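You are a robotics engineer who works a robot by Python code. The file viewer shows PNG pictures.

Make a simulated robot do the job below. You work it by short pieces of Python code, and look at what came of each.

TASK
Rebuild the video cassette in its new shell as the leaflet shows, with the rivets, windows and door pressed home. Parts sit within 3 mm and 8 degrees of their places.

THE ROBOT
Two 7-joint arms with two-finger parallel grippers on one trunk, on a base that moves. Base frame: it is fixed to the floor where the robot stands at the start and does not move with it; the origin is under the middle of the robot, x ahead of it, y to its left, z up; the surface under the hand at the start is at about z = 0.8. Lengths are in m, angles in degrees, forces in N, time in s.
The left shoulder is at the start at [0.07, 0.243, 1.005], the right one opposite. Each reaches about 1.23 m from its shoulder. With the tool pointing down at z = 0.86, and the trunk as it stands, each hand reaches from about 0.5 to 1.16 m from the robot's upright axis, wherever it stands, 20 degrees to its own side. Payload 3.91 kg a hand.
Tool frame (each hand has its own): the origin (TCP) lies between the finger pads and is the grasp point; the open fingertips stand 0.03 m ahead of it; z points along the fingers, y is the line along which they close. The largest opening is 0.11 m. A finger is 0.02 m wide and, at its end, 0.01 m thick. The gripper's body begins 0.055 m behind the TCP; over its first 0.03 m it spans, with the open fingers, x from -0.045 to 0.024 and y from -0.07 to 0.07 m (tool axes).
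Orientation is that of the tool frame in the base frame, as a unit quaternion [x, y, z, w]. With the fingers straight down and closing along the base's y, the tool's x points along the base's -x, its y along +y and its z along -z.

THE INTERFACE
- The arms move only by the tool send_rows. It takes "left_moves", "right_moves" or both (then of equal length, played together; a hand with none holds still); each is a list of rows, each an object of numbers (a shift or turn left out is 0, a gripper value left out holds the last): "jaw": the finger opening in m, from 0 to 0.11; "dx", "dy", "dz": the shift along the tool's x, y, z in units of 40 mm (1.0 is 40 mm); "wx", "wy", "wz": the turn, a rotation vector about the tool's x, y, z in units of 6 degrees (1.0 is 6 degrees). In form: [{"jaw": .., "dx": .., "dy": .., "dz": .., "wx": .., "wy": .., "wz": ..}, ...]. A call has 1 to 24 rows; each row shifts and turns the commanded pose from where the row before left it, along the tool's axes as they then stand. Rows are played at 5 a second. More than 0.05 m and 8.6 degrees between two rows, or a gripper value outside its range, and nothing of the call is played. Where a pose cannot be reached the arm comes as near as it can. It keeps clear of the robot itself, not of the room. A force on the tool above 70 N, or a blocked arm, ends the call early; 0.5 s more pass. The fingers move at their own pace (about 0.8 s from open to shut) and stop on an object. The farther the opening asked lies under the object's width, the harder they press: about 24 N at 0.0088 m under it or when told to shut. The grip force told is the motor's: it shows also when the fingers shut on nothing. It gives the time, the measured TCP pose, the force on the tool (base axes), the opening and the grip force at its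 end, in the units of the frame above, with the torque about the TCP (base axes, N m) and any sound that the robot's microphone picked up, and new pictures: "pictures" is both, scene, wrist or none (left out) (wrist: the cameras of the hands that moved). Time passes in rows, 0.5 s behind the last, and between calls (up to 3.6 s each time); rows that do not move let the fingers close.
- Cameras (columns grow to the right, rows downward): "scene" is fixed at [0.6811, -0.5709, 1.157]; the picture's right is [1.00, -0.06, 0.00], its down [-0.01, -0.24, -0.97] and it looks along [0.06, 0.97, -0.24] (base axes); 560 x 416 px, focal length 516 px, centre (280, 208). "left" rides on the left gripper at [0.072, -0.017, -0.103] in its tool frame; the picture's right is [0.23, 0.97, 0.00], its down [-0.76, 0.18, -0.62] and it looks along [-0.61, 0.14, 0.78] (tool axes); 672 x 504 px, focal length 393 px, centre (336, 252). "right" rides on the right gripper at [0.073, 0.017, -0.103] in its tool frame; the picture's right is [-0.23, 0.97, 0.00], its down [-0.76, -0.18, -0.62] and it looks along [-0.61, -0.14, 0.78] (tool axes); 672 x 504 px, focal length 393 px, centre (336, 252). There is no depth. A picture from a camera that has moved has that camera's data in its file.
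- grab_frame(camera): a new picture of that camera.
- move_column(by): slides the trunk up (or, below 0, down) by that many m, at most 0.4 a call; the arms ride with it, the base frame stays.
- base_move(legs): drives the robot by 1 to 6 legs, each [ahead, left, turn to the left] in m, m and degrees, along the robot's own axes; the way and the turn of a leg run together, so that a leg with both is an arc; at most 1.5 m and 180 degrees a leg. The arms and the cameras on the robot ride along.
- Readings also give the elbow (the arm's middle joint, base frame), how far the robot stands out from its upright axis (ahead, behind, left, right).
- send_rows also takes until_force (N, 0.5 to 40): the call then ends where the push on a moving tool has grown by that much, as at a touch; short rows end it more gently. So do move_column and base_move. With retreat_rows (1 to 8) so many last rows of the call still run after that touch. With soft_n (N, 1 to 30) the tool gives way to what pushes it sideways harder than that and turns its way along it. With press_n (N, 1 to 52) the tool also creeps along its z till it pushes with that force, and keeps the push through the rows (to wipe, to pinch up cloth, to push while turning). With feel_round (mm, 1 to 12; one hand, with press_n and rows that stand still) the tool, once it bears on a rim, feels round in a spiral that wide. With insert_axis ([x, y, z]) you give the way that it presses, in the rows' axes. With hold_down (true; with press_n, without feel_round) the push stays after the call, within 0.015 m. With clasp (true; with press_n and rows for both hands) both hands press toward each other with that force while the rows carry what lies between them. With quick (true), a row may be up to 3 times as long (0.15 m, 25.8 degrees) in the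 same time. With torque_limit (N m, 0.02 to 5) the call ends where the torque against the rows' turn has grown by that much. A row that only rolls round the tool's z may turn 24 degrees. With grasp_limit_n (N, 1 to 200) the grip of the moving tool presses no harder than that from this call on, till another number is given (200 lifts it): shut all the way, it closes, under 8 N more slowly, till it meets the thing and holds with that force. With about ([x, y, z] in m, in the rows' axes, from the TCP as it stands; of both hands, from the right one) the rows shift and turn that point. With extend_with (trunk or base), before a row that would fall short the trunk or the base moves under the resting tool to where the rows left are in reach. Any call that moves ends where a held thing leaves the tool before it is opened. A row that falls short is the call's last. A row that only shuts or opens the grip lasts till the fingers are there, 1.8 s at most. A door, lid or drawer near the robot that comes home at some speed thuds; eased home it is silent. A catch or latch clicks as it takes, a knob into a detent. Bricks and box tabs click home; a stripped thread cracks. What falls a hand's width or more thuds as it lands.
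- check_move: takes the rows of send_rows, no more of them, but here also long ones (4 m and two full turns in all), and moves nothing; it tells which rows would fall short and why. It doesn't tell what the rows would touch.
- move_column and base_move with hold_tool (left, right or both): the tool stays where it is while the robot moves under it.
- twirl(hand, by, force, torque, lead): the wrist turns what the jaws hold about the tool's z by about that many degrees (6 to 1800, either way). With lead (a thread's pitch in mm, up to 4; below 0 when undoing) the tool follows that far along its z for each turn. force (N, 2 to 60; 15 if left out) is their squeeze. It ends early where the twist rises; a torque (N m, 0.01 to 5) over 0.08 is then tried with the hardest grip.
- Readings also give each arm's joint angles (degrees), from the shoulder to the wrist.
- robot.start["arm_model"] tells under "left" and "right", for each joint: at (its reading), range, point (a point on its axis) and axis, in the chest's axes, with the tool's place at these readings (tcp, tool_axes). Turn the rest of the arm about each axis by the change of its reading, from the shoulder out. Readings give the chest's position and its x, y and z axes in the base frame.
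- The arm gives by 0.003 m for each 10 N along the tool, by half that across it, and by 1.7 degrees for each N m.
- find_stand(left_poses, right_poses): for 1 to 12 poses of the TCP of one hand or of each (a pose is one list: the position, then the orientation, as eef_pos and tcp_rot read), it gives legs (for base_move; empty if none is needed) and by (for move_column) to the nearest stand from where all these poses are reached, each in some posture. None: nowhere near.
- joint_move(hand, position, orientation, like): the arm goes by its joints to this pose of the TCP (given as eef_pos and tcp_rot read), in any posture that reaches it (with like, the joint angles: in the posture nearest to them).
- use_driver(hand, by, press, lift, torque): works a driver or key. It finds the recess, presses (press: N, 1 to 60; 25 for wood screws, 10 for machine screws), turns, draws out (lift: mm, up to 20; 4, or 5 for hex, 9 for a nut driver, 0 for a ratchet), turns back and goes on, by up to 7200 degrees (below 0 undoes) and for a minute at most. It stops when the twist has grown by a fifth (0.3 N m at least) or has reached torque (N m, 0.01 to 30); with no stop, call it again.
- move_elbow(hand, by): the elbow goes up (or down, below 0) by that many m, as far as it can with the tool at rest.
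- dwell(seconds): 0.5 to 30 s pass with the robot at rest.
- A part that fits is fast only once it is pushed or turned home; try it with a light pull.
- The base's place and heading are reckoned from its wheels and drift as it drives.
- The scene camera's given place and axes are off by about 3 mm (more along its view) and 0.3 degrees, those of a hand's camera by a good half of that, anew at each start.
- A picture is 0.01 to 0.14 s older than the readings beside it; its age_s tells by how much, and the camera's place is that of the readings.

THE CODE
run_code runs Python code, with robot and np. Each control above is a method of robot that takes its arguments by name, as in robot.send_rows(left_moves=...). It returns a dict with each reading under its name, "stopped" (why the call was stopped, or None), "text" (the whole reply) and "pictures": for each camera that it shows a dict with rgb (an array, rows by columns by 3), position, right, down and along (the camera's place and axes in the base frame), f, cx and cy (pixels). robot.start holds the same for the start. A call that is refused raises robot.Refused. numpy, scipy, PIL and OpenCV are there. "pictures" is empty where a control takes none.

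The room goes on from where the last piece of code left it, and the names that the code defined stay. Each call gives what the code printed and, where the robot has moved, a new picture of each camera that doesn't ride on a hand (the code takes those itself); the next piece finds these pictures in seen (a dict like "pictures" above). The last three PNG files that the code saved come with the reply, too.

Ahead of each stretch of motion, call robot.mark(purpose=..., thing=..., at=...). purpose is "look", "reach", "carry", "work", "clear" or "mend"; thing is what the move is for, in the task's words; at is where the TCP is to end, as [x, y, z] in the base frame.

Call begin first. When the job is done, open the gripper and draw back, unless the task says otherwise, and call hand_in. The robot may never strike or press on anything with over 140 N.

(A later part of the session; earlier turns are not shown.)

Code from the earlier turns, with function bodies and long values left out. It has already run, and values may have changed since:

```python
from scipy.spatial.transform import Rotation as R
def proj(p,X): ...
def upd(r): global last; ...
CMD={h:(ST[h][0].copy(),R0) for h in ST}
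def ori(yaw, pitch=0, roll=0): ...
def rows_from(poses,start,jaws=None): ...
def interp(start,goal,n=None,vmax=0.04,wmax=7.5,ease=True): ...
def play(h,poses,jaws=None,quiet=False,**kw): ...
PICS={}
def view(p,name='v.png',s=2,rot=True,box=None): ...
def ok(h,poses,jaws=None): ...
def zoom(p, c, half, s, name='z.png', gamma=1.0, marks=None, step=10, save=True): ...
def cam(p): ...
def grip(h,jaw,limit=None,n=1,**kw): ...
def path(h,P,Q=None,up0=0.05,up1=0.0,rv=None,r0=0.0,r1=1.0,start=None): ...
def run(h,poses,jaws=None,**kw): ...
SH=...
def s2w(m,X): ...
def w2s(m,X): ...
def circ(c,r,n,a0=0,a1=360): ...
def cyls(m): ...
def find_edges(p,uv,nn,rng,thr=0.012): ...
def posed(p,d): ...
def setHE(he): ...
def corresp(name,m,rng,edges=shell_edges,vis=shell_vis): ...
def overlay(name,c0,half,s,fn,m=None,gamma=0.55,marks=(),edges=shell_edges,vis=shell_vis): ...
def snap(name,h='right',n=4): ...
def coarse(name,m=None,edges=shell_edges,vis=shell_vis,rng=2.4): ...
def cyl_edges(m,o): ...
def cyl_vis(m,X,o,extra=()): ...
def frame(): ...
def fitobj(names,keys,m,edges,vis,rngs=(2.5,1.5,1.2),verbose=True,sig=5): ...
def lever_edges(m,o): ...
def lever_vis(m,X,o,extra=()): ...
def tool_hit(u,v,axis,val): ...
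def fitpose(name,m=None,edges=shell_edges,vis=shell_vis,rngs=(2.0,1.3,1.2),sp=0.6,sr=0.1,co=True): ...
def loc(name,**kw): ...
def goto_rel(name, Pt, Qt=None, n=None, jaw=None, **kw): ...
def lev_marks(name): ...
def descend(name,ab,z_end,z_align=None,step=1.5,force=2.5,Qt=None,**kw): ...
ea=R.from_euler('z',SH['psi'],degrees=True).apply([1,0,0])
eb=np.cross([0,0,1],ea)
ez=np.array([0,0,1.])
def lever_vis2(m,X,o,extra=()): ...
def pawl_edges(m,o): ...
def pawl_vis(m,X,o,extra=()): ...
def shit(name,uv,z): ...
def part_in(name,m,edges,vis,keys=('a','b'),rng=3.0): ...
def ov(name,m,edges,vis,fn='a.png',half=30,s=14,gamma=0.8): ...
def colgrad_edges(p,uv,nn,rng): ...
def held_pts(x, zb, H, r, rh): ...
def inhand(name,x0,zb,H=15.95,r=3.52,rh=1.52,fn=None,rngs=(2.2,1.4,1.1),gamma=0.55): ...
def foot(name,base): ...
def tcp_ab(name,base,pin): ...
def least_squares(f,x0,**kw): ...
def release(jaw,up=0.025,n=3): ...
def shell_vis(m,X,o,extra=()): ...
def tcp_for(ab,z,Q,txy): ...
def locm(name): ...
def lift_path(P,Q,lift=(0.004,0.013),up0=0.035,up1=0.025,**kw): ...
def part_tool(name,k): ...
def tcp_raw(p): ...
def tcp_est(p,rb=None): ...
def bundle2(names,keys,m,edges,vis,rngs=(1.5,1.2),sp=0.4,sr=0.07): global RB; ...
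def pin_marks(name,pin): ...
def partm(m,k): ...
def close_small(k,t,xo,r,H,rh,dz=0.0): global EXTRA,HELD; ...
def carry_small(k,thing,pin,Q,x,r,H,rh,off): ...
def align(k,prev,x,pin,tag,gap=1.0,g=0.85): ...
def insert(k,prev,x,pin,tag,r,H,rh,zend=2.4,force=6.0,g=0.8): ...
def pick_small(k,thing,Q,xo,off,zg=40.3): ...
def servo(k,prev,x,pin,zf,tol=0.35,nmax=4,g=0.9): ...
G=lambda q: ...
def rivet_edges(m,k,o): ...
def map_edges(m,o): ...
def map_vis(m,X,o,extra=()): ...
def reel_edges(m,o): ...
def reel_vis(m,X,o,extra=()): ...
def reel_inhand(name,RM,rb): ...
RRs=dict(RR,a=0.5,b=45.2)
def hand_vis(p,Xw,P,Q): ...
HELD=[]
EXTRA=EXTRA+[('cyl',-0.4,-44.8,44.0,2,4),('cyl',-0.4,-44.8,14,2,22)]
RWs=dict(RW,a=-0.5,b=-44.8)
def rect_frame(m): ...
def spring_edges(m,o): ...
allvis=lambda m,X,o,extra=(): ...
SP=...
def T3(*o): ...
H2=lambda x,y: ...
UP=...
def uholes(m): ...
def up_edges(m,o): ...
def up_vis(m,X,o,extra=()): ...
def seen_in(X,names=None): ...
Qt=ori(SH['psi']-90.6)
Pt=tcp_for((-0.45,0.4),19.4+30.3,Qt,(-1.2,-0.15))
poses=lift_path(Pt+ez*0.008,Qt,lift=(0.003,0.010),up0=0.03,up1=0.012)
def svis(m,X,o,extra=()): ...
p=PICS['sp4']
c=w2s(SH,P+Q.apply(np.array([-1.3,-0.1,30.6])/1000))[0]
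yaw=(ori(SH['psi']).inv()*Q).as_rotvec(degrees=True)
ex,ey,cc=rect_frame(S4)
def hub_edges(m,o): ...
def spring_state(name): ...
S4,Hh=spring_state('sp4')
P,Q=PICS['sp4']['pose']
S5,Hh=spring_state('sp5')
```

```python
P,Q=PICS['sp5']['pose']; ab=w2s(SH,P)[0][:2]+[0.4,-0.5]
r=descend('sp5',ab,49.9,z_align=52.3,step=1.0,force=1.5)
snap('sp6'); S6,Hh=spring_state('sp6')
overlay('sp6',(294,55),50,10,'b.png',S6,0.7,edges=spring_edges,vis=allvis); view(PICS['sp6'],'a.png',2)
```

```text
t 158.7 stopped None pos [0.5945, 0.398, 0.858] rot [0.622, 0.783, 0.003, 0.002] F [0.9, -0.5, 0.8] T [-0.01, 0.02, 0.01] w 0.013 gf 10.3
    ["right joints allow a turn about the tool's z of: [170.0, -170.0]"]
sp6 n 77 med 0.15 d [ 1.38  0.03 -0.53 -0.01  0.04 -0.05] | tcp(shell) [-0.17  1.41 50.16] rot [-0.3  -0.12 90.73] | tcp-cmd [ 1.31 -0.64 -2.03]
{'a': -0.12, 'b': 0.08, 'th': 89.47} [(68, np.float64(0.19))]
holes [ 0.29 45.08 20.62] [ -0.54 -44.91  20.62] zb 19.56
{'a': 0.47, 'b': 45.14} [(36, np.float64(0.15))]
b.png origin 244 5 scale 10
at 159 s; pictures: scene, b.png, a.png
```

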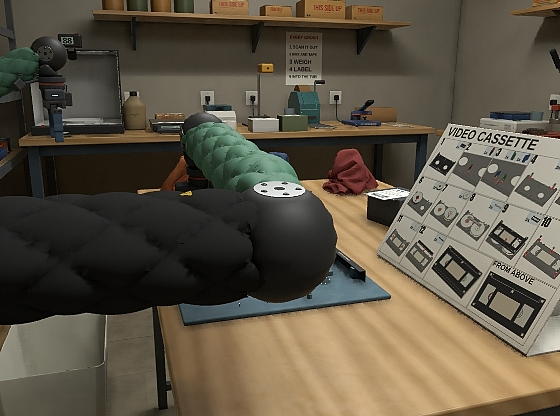

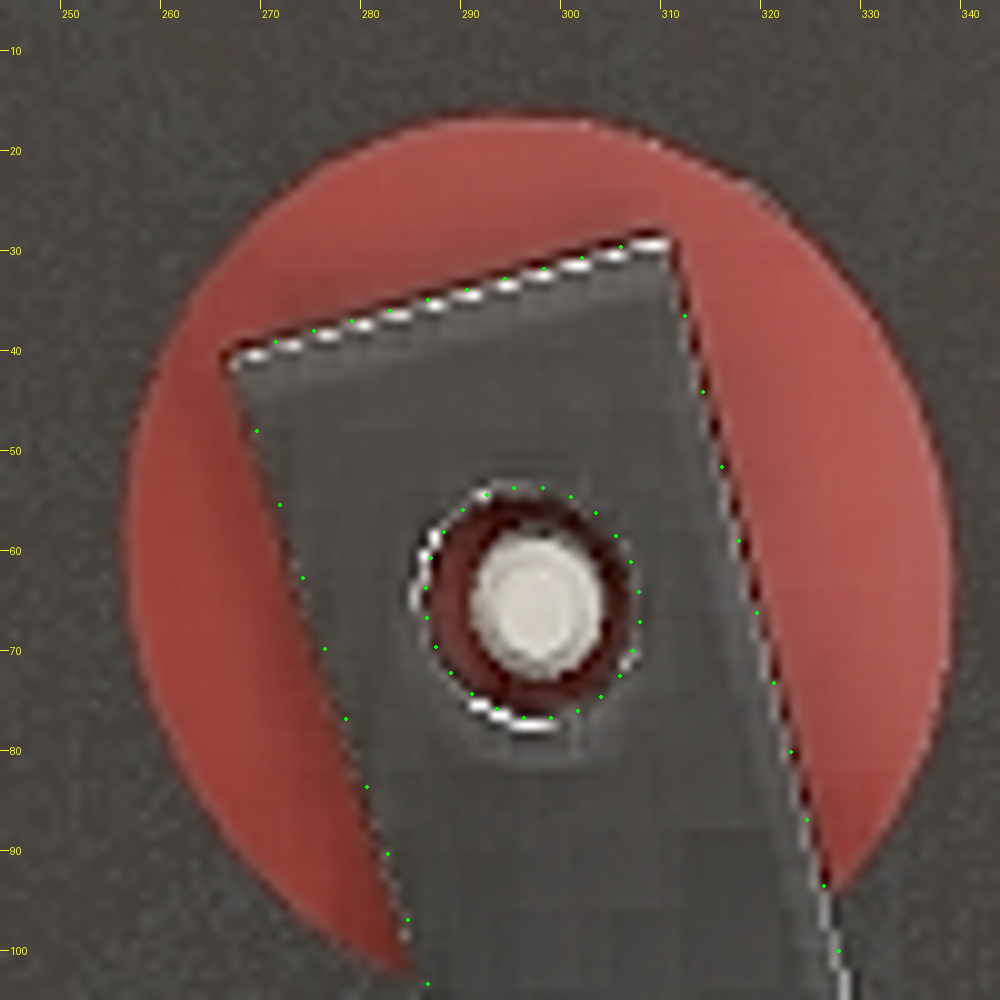

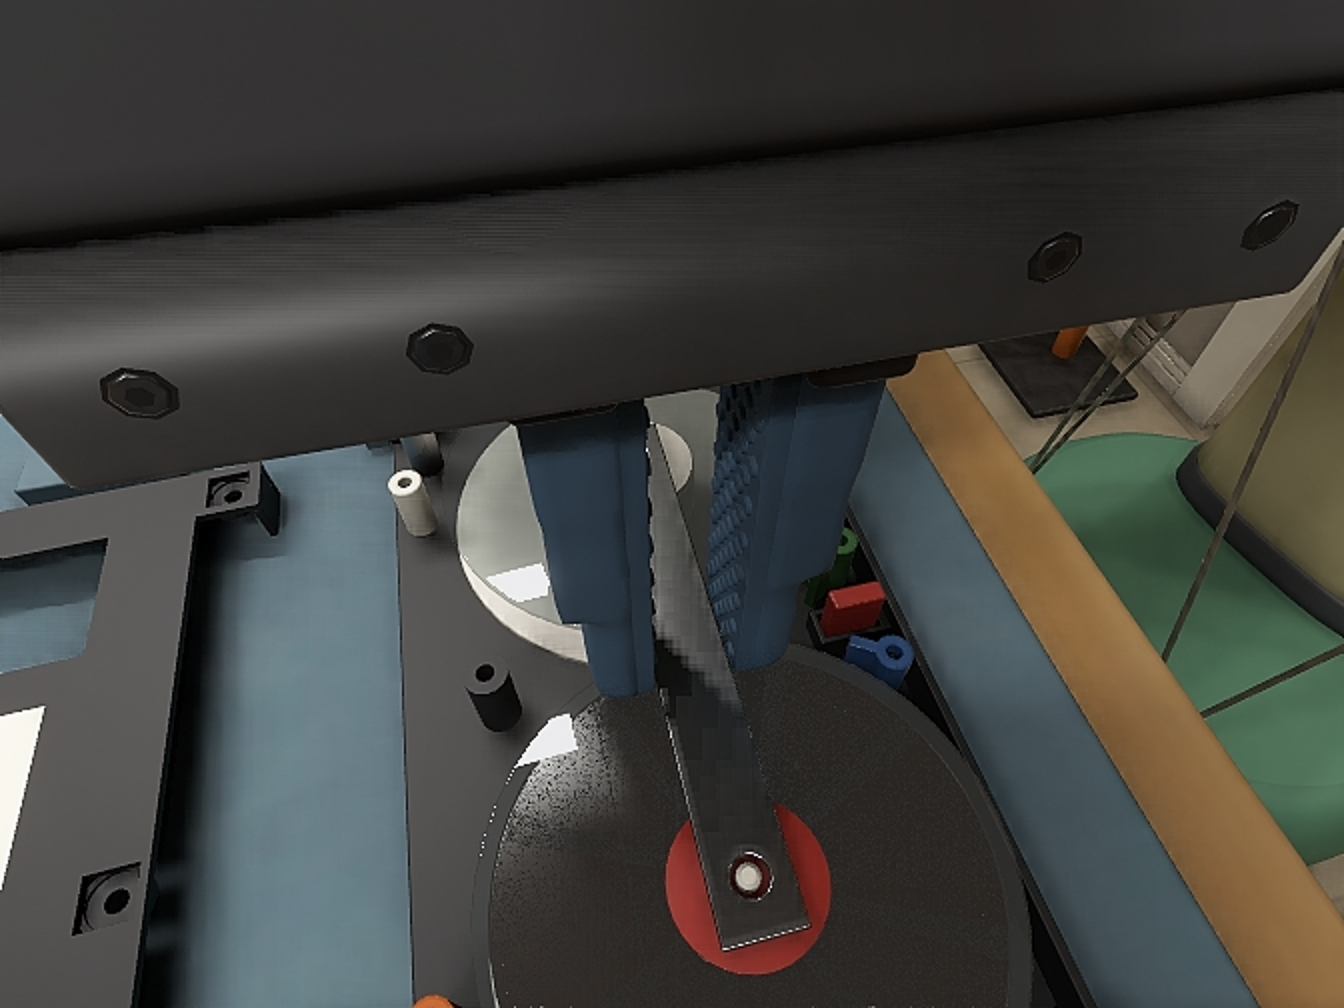

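```python
robot.mark(purpose='clear',thing='leaf spring',at=[float(v) for v in CMD['right'][0]+ez*0.028])
grip('right',0.024,limit=200,quiet=True); HELD[:]=[]
Pc,Qc=CMD['right']; poses=interp(CMD['right'],(Pc+ez*0.028,Qc),3); play('right',poses,[0.024,0.04,0.06])
EXTRA.append(('box',(-7.5,-55,19),(7.5,55,21)))
snap('sp7'); fitpose('sp7',vis=svis); view(PICS['sp7'],'a.png',2)
S7=dict(S6); S7['zb']=19.45; fitobj(['sp7'],['a','b','th'],S7,spring_edges,allvis,rngs=(2,1.3,1.2))
c=cam(PICS['sp7']); 
overlay('sp7',proj(c,s2w(SH,[0,-45,20]))[0],30,14,'b.png',S7,0.9,edges=spring_edges,vis=allvis)
overlay('sp7',proj(c,s2w(SH,[0,45,20]))[0],36,12,'c.png',S7,0.8,edges=spring_edges,vis=allvis)
```

```text
t 160.5 stopped None pos [0.5961, 0.3975, 0.8862] rot [0.621, 0.784, 0.002, 0.002] F [0.0, -0.2, 0.7] T [0.0, -0.02, -0.01] w 0.0599 gf 0.0
    ["right joints allow a turn about the tool's z of: [170.0, -170.0]"]
sp7 n 81 med 0.2 d [ 0.95 -0.53 -0.35 -0.08  0.   -0.07] | tcp(shell) [ 0.43  0.59 78.37] rot [-0.15 -0.24 90.67] | tcp-cmd [ 2.09 -1.3  -1.82]
{'a': 0.29, 'b': 0.45, 'th': 89.36} [(157, np.float64(0.3))]
b.png origin 322 206 scale 14
c.png origin 264 8 scale 12
at 161 s; pictures: scene, a.png, b.png, c.png
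```

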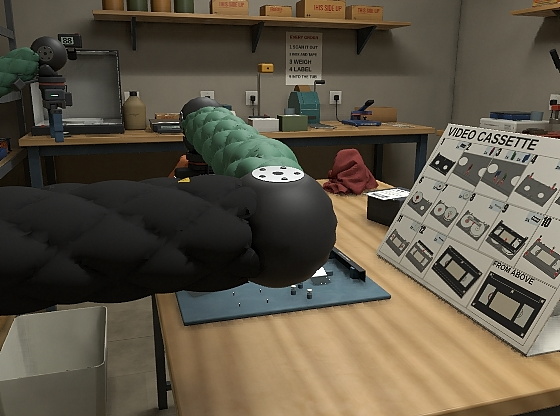

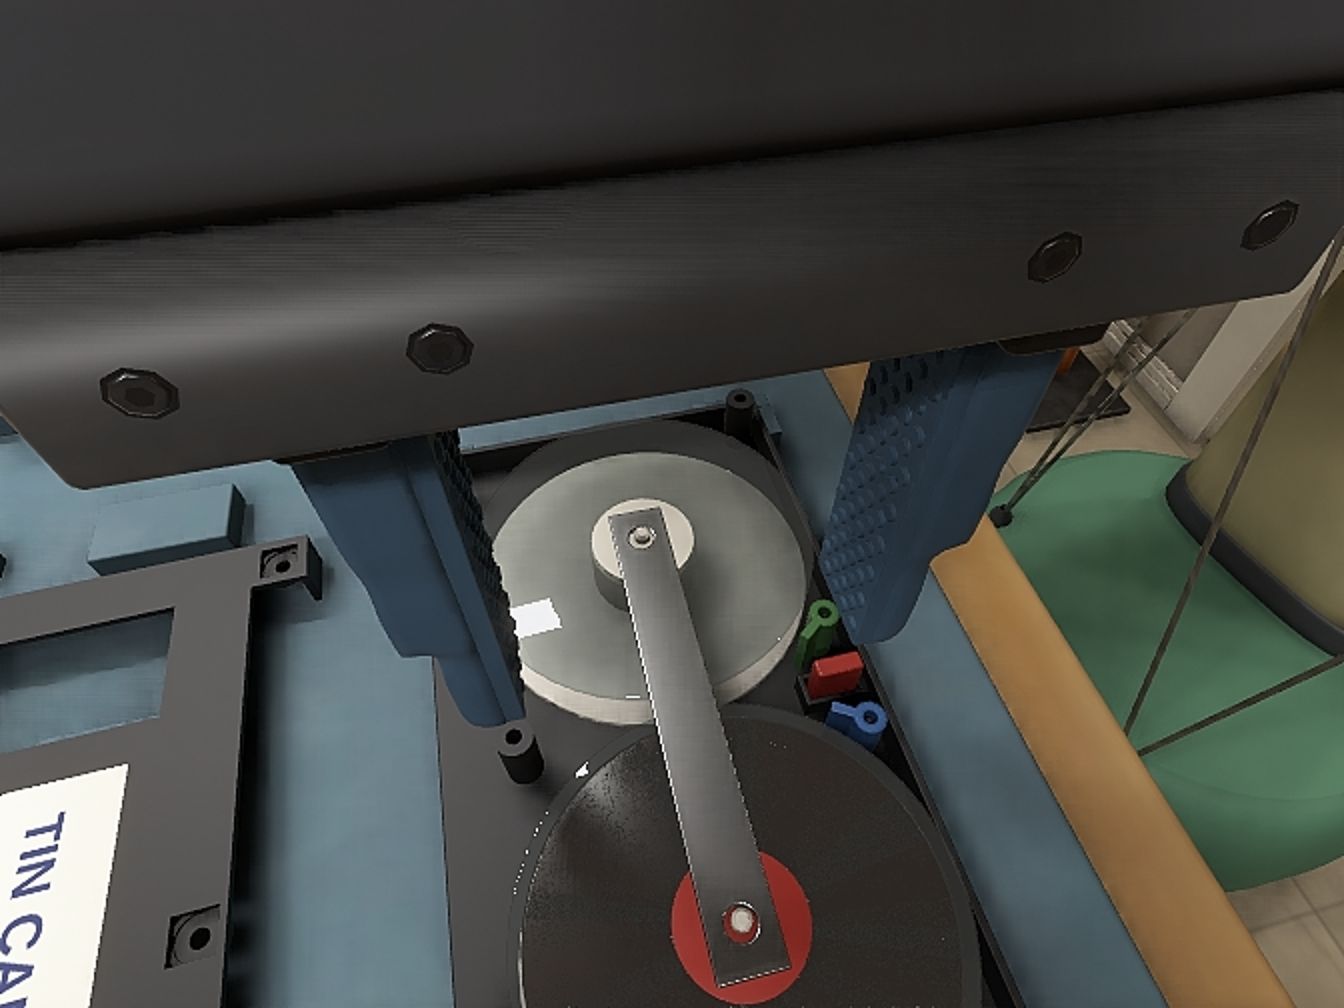

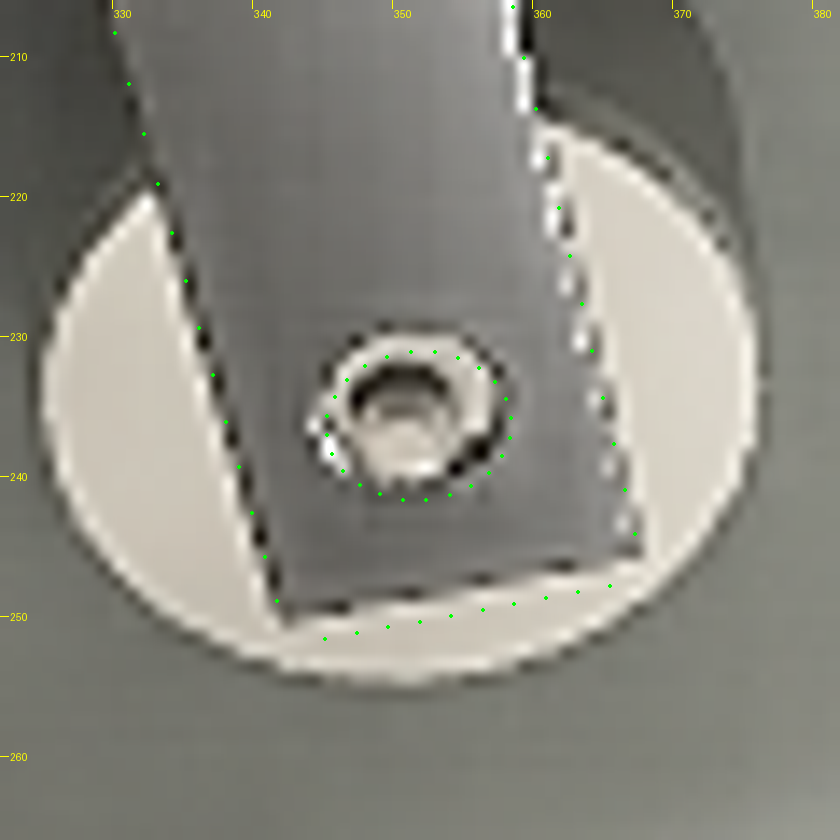

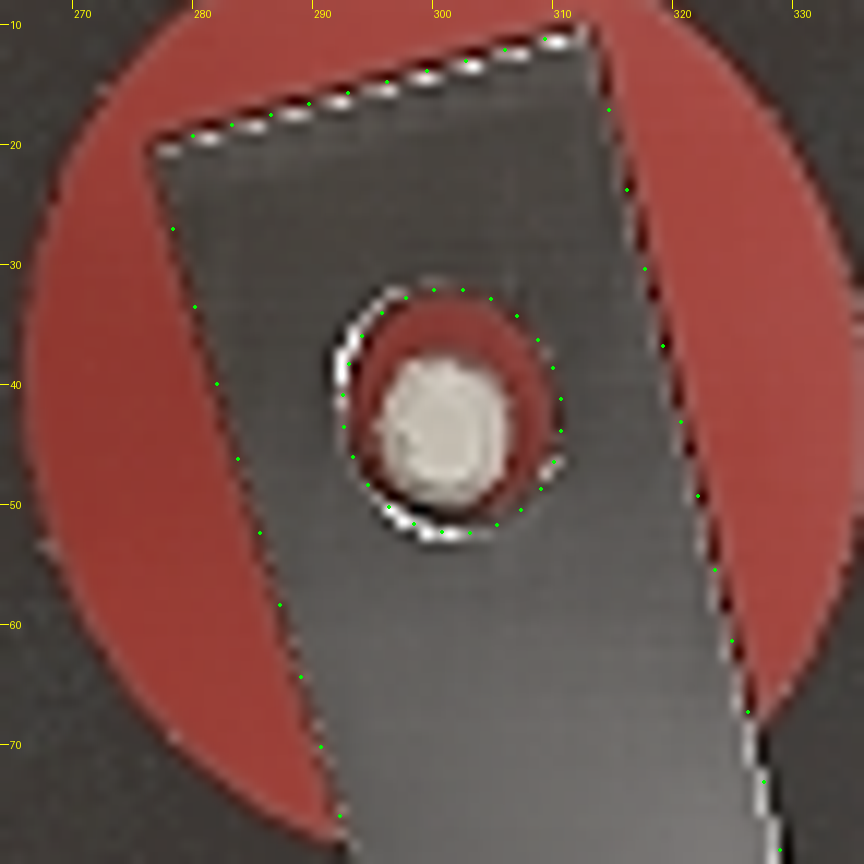

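```python
def chk(seq):
    # seq: list of (a,b,z,yaw); split turns so each is < 100 deg
    poses=[]; Pc,Qc=CMD['right']; y0=YAW; p0=w2s(SH,Pc)[0]
    for a,b,z,y in seq:
        n=int(max(1,np.ceil(abs(y-y0)/30)))
        for i in range(1,n+1):
            t=i/n; poses.append((s2w(SH,p0+(np.array([a,b,z])-p0)*t)[0],ori(SH['psi']+y0+(y-y0)*t)))
        y0=y; p0=np.array([a,b,z],float)
    r=robot.check_move(right_moves=rows_from(poses,CMD['right'])); print(len(poses),r['text'][:900]); print()
YAW=-90.6
chk([(140,22,70,-88.5),(140,22,34,-88.5),(140,22,70,-88.5),(-1.5,0,70,-270),(-1.5,0,46,-270)])
chk([(140,22,70,-88.5),(140,22,34,-88.5),(140,22,70,-88.5),(-1.5,0,70,90),(-1.5,0,46,90)])
chk([(140,22,70,-268.5),(140,22,34,-268.5),(140,22,70,-268.5),(-1.5,0,70,-90),(-1.5,0,46,-90)])
print(robot.start['arm_model']['right'])
```

```text
11 every row is in reach

10 right hand would fall short: row 9, 10 (row 9: joint 7 at its end (1 is at the shoulder); short by 0.005 m and 6.0 degrees; another posture of the arm reaches the last pose; with extend_with the robot looks for a place from which the rows are in reach)

15 every row is in reach

{'at': [94.02, 19.58, -63.72, 105.4, -78.49, 115.19, -90.78], 'range': [[-66.0, 170.0], [-23.0, 147.0], [-147.0, 147.0], [2.0, 144.0], [-164.0, 164.0], [-115.0, 115.0], [-172.0, 172.0]], 'point': [[0.0626, -0.1604, 0.0005], [0.0626, -0.247, 0.0001], [0.215, -0.3014, 0.0117], [0.5804, -0.3971, 0.0562], [0.6176, -0.2568, 0.1325], [0.6197, 0.0492, 0.2794], [0.6205, 0.0496, 0.2244]], 'axis': [[0.0, -1.0, -0.0045], [0.0775, 0.0045, -0.997], [0.9393, -0.3355, 0.0715], [-0.2174, -0.4212, 0.8805], [0.0062, 0.9015, 0.4327], [-0.9998, 0.0135, -0.0138], [0.0139, 0.0077, -0.9999]], 'slides': [False, False, False, False, False, False, False], 'tcp': [0.6224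, 0.0507, 0.0894], 'tool_axes': [[-0.9999, 0.0, -0.0139], [-0.0001, 1.0, 0.0077], [0.0139, 0.0077, -0.9999]]}
at 161 s; pictures: scene
```

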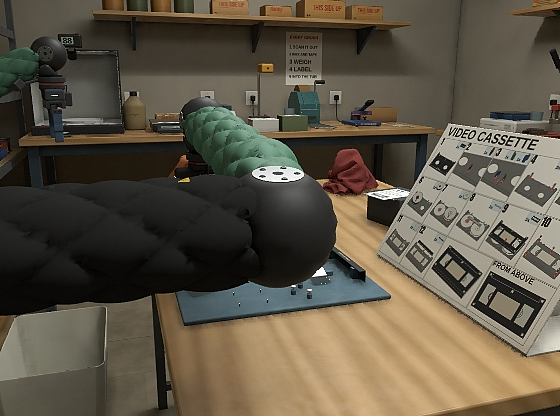

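```python
def turn_path(P,yaw1,yaw0,up0=0.0,up1=0.0,start=None,r0=0.0,r1=1.0,Q=None):
    st=start or CMD['right']; Q1=ori(SH['psi']+yaw1) if Q is None else Q
    mid=ori(SH['psi']+(yaw0+yaw1)/2); rv=(st[1].inv()*mid).as_rotvec()+(mid.inv()*Q1).as_rotvec()
    ps=path('right',P,Q1,up0=up0,up1=up1,rv=rv,r0=r0,r1=r1,start=st)
    e=(ps[-1][1].inv()*Q1).as_rotvec(); n=len(ps)
    return [(p,q*R.from_rotvec(e*(i+1)/n)) for i,(p,q) in enumerate(ps)]
upyaw=UP['psi']-SH['psi']; print(upyaw)
cu=w2s(SH,s2w(UP,[-1.55,0,12]))[0]; print(cu)
Qu=ori(SH['psi']+upyaw-450); Pg=tcp_for(cu[:2],33,Qu,(0,-0.25))
robot.mark(purpose='reach',thing='upper shell',at=[float(v) for v in Pg])
poses=turn_path(Pg+ez*0.034,upyaw-450,-90.6,up0=0.005,up1=0.01)
print(len(poses),[w2s(SH,p)[0].round(0).tolist() for p,q in poses][::3])
r=run('right',poses,0.104); YAW=upyaw-450
snap('u1'); view(PICS['u1'],'a.png',2); print(last['right_joint angles'])
```

```text
181.49688946048005
[140.0197  22.3616  11.8   ]
28 [[0.0, 3.0, 82.0], [11.0, 4.0, 83.0], [26.0, 6.0, 83.0], [44.0, 9.0, 82.0], [64.0, 12.0, 81.0], [84.0, 14.0, 80.0], [103.0, 17.0, 78.0], [120.0, 20.0, 76.0], [134.0, 22.0, 74.0], [140.0, 22.0, 67.0]]
t 163.7 stopped None pos [0.6656, 0.4241, 0.8861] rot [0.993, 0.12, 0.001, 0.0] F [-0.1, 0.3, -0.1] T [0.03, 0.01, 0.07] w 0.1034 gf 0.1
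    ["right joints allow a turn about the tool's z of: [80.0, -250.0]"]
t 167.1 stopped None pos [0.7281, 0.4511, 0.8718] rot [0.794, -0.608, -0.001, -0.003] F [0.0, -0.5, -0.1] T [-0.03, 0.01, 0.0] w 0.1034 gf 0.1
    ["right joints allow a turn about the tool's z of: [0.0, -330.0]"]
[90.2, 14.2, -83.4, 80.1, -91.3, 95.8, 165.6]
at 167 s; pictures: scene, a.png
```

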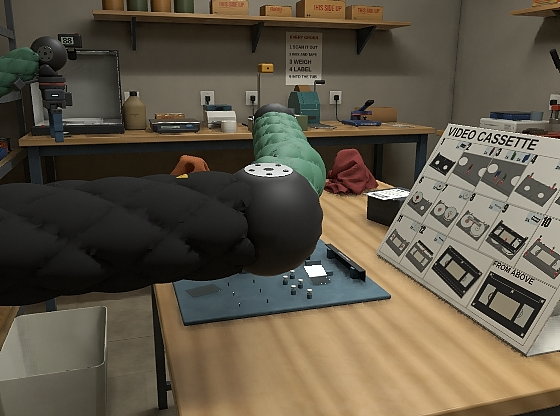

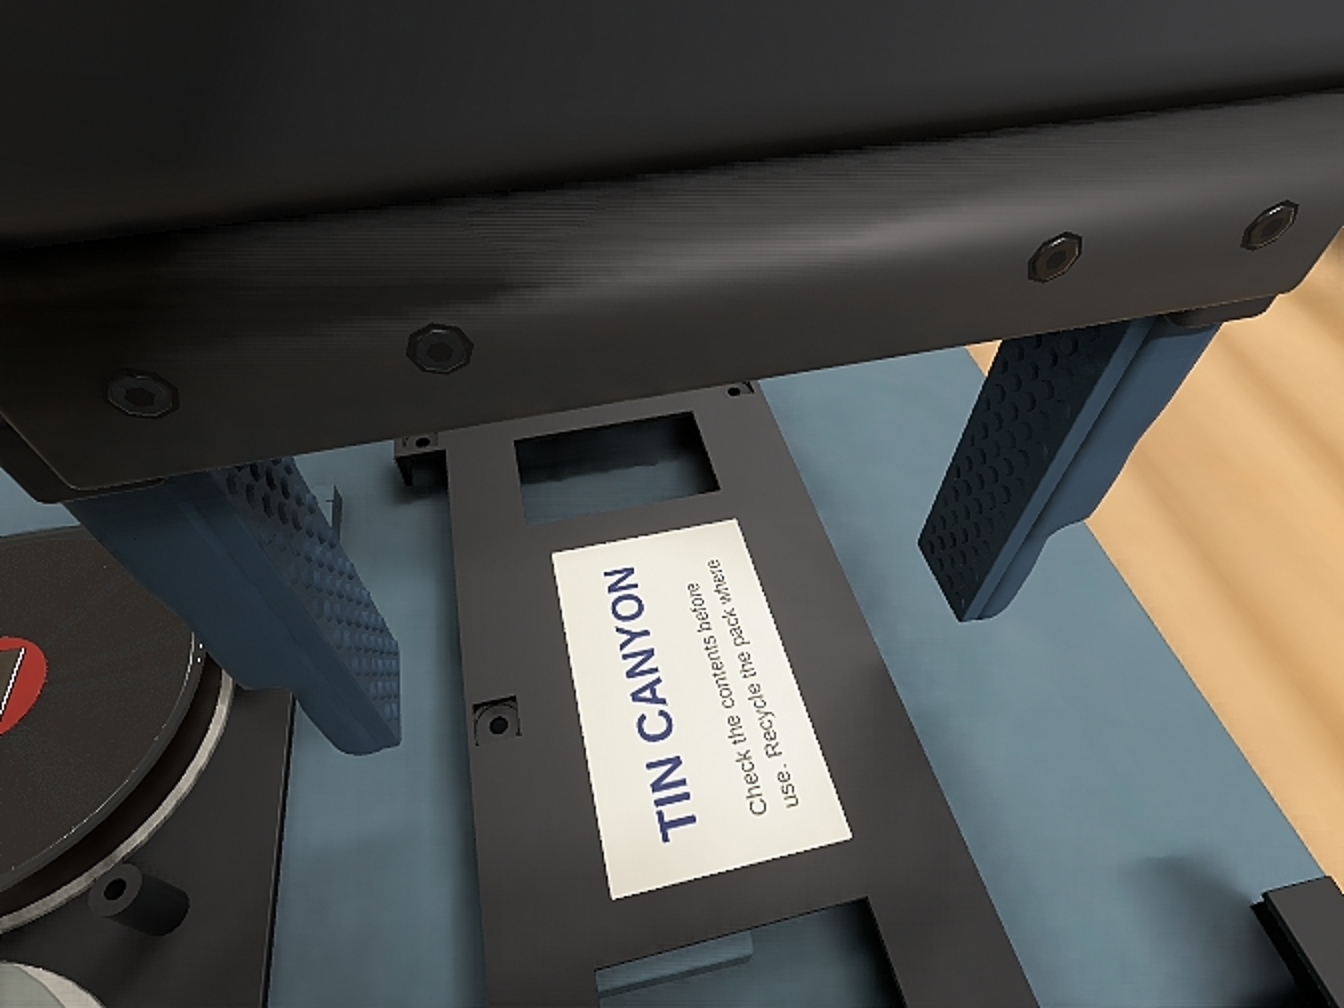

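```python
p=PICS['u1']; p['d']=np.zeros(6)
print(coarse('u1',UP,up_edges,up_vis,3.0)); p['d']=np.zeros(6)
UP['nobottom']=True
U1=dict(UP); 
sc,(dx,dy)=coarse('u1',UP,up_edges,up_vis,3.0); p['d']=np.zeros(6); p['pose']=posed(p,p['d']); U1['cx']-=dx; U1['cy']-=dy
fitobj(['u1'],['cx','cy','psi'],U1,up_edges,up_vis,rngs=(2,1.3,1.2))
fitobj(['u1'],['cx','cy','psi','z0'],U1,up_edges,up_vis,rngs=(1.3,1.2))
overlay('u1',(336,165),(200,165),3,'a.png',U1,0.6,edges=up_edges,vis=up_vis)
zoom(p,(310,35),(90,35),7,'b.png',0.6); zoom(p,(424,144),26,16,'c.png',0.5)
```

```text
(np.float64(10.48088732637489), (np.float64(-1.7763568394002505e-15), np.float64(-0.6000000000000014)))
{'cx': 725.95, 'cy': 451.8, 'psi': 195.11} [(211, np.float64(0.27))]
{'cx': 726.07, 'cy': 452.0, 'psi': 195.15, 'z0': 806.71} [(211, np.float64(0.17))]
a.png origin 136 0 scale 3
b.png origin 220 0 scale 7
c.png origin 398 118 scale 16
at 167 s; pictures: a.png, b.png, c.png
```

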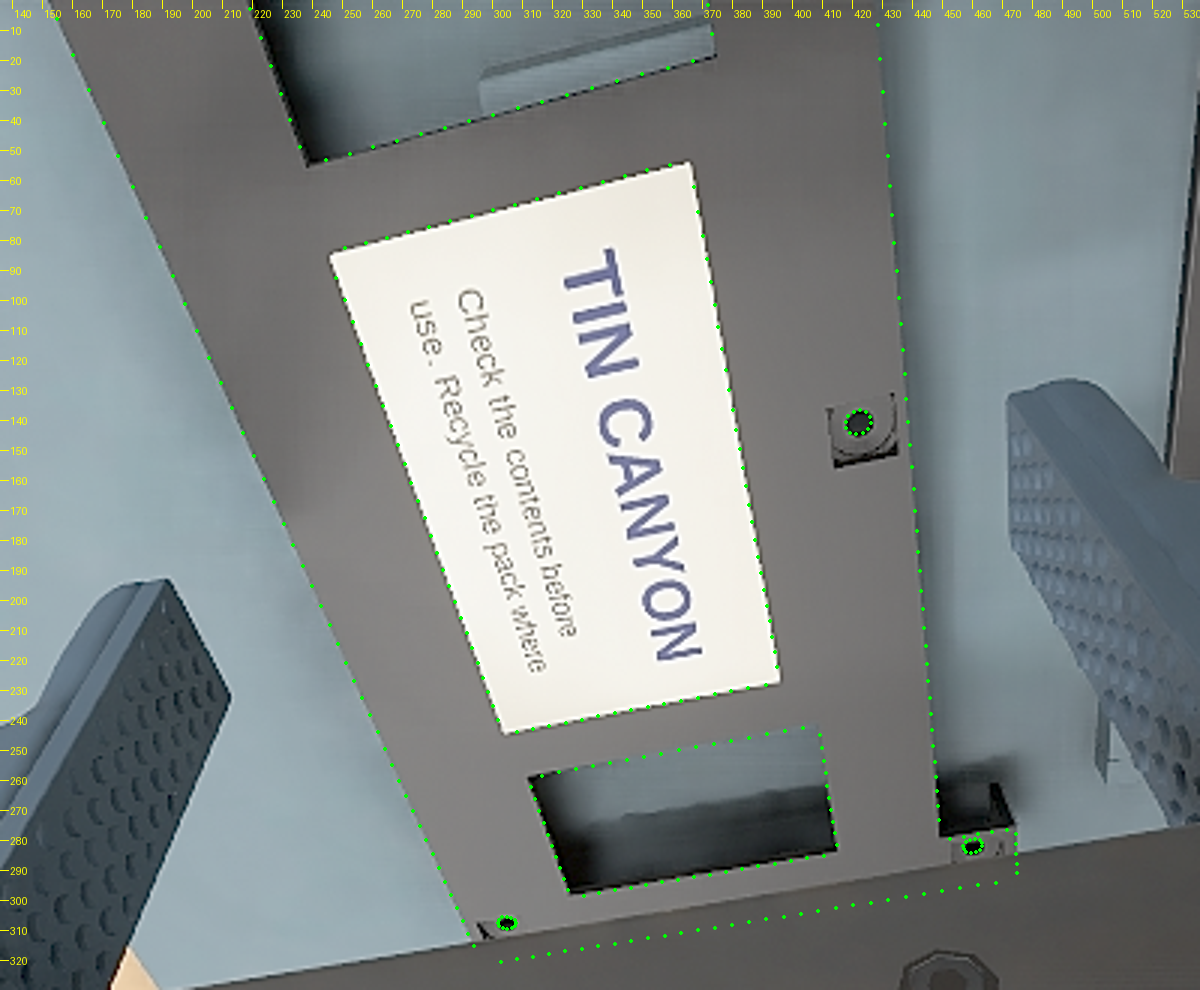

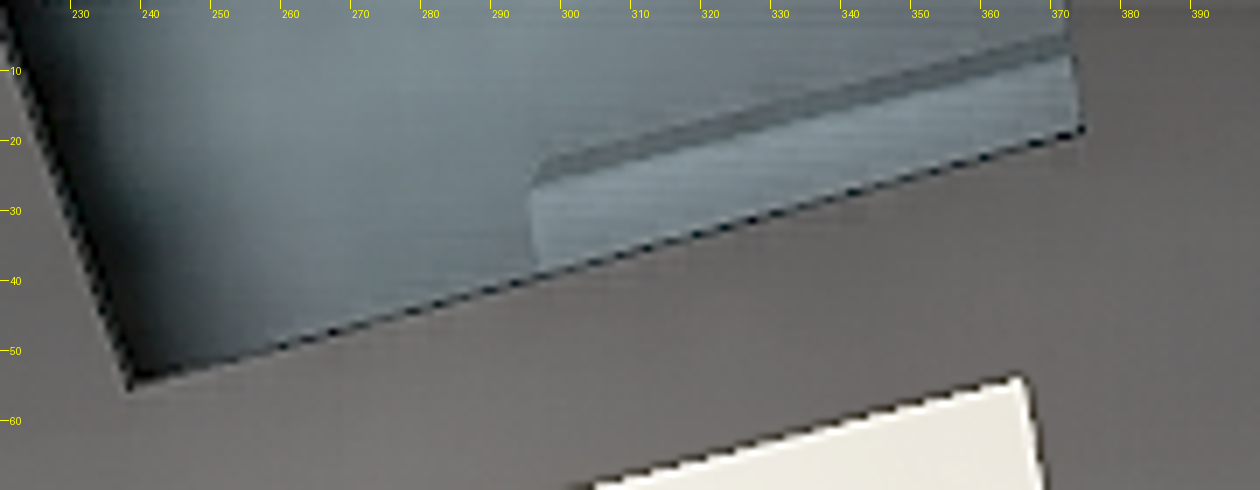

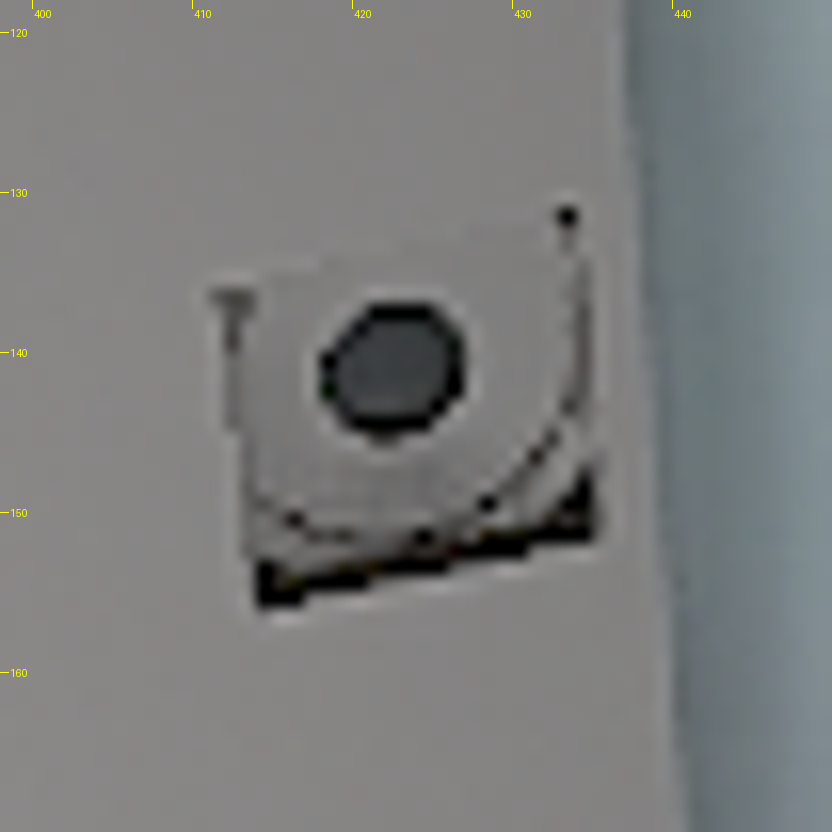

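```python
p=PICS['u1']; P,Q=p['pose']; Pc,Qc=p['cmd']; off=Pc-P
Qu=ori(U1['psi']-450); print('rot err',(Qu.inv()*Q).as_rotvec(degrees=True))
Pg=s2w(U1,[-1.55,0,33.2])[0]-Qu.apply([0,-0.00025,0]); print('delta',((Pg-P)*1000).round(2))
Qn=(Qu*Q.inv())*Qc
poses=[(Pg+off+ez*z/1000,Qn) for z in (26,18,12,7,3,0)]
ok('right',poses); r=play('right',poses,[0.102]*6,until_force=3)
snap('u2'); view(PICS['u2'],'a.png',2)
def up_in(name,U0,keys=('cx','cy','psi','z0'),rng=2.4):
    p=PICS[name]; d0=p.setdefault('d',np.zeros(6)).copy(); Um=dict(U0)
    sc,(dx,dy)=coarse(name,Um,up_edges,up_vis,rng); p['d']=d0; p['pose']=posed(p,d0); Um['cx']-=dx; Um['cy']-=dy
    fitobj([name],list(keys),Um,up_edges,up_vis,rngs=(2,1.3,1.2)); P,Q=p['pose']
    t=Q.inv().apply(s2w(Um,[-1.55,0,12])[0]-P)*1000; rv=(Q.inv()*ori(Um['psi']-90)).as_rotvec(degrees=True)
    print('top centre in tool',t.round(2),'rot',rv.round(2)); return Um
U2=up_in('u2',U1)
```

```text
rot err [ 0.2278 -0.1899  0.2649]
delta [ -0.8    2.4  -32.47]
t 168.9 stopped None pos [0.7275, 0.4536, 0.8417] rot [0.795, -0.607, 0.001, 0.002] F [0.0, 0.0, 0.3] T [0.02, 0.02, 0.0] w 0.1016 gf 0.1
    ["right joints allow a turn about the tool's z of: [10.0, -330.0]"]
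{'cx': 725.42, 'cy': 452.37, 'psi': 195.09, 'z0': 806.98} [(169, np.float64(0.17))]
top centre in tool [-0.11  0.28 22.32] rot [ 0.02 -0.27  0.07]
at 169 s; pictures: scene, a.png
```

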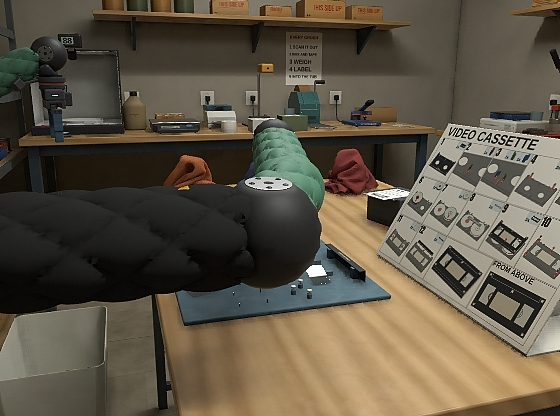

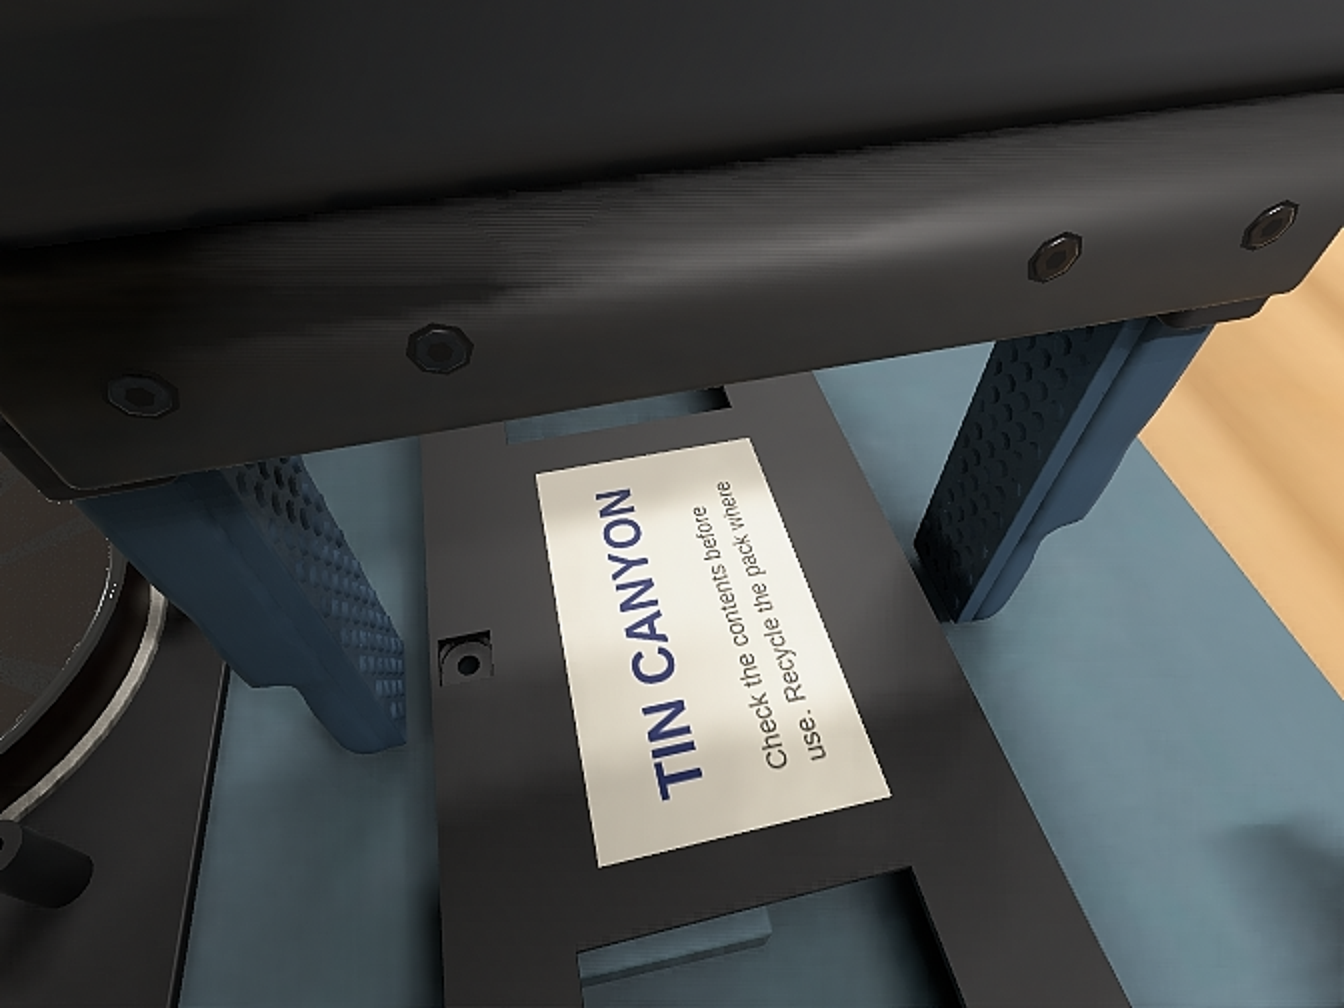

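```python
r=grip('right',0.07,limit=15)
snap('u3'); view(PICS['u3'],'a.png',2); U3=up_in('u3',U2)
```

```text
t 169.8 stopped None pos [0.728, 0.4537, 0.8418] rot [0.795, -0.607, 0.002, 0.002] F [0.4, -0.6, 0.7] T [-0.08, 0.01, -0.08] w 0.0892 gf 13.1
    ["right joints allow a turn about the tool's z of: [10.0, -330.0]"]
{'cx': 726.49, 'cy': 452.11, 'psi': 195.14, 'z0': 808.0} [(159, np.float64(0.18))]
top centre in tool [ 0.13 -0.08 21.52] rot [ 0.   -0.41  0.01]
at 170 s; pictures: scene, a.png
```

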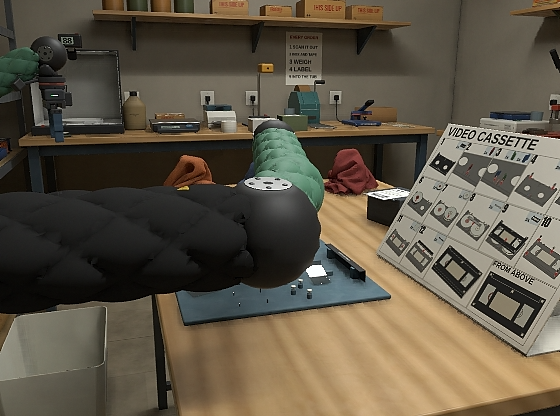

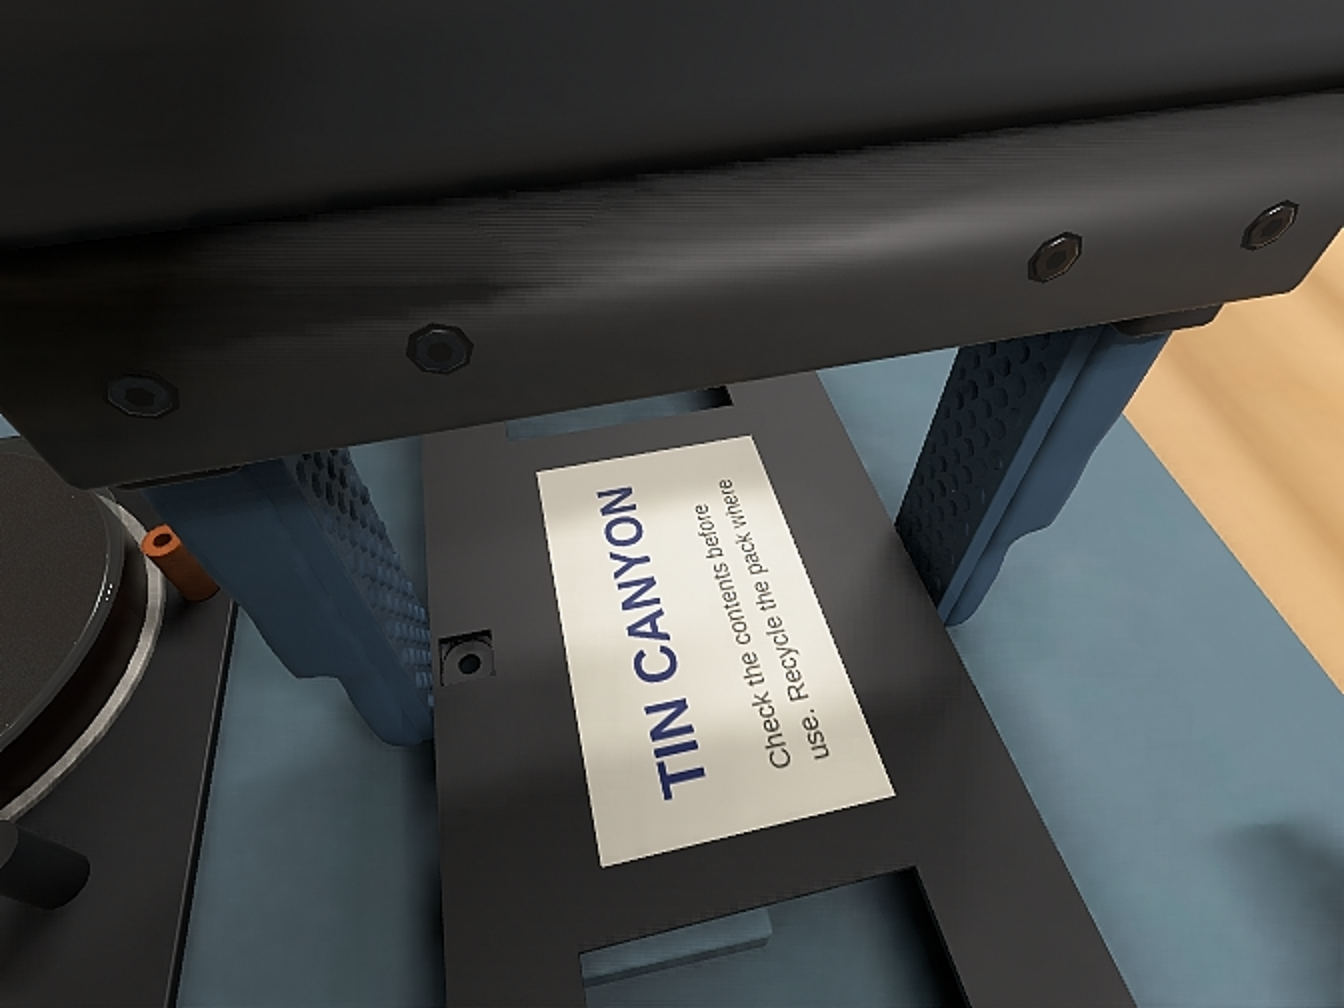

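```python
HELD[:]=[((-94,-45.2,21),(94,45.2,24)),((-94,-46,21),(94,-42,34))]
Qt=ori(SH['psi']-90); Pt=tcp_for((-1.55,0),24+21.5,Qt,(0.1,-0.1))
robot.mark(purpose='carry',thing='upper shell',at=[float(v) for v in Pt])
Pc,Qc=CMD['right']; pre=[(Pc+ez*z,Qc) for z in (0.004,0.016,0.032)]
poses=pre+turn_path(Pt+ez*0.014,-90,YAW,up0=0.016,up1=0.024,start=pre[-1],r0=0.02,r1=0.95)
print(len(poses),[w2s(SH,p)[0].round(0).tolist() for p,q in poses][::2])
r=run('right',poses); YAW=-90
snap('u4'); view(PICS['u4'],'a.png',2)
```

```text
33 [[140.0, 25.0, 39.0], [140.0, 25.0, 67.0], [139.0, 25.0, 72.0], [132.0, 24.0, 77.0], [123.0, 22.0, 79.0], [112.0, 20.0, 80.0], [100.0, 18.0, 81.0], [87.0, 16.0, 82.0], [74.0, 13.0, 82.0], [60.0, 11.0, 82.0], [47.0, 8.0, 81.0], [34.0, 6.0, 81.0], [21.0, 4.0, 79.0], [11.0, 2.0, 77.0], [2.0, 1.0, 73.0], [-1.0, -0.0, 65.0], [-1.0, -0.0, 60.0]]
t 173.8 stopped None pos [0.6647, 0.4255, 0.8872] rot [0.997, 0.081, 0.002, 0.0] F [0.0, -0.6, -0.8] T [-0.01, -0.01, -0.02] w 0.0891 gf 13.3
    ["right joints allow a turn about the tool's z of: [80.0, -260.0]"]
t 177.4 stopped None pos [0.5962, 0.3953, 0.8652] rot [0.619, 0.785, 0.002, 0.0] F [0.5, -0.1, -0.3] T [-0.01, 0.01, 0.06] w 0.0891 gf 13.4
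    ["right joints allow a turn about the tool's z of: [170.0, -170.0]"]
at 177 s; pictures: scene, a.png
```

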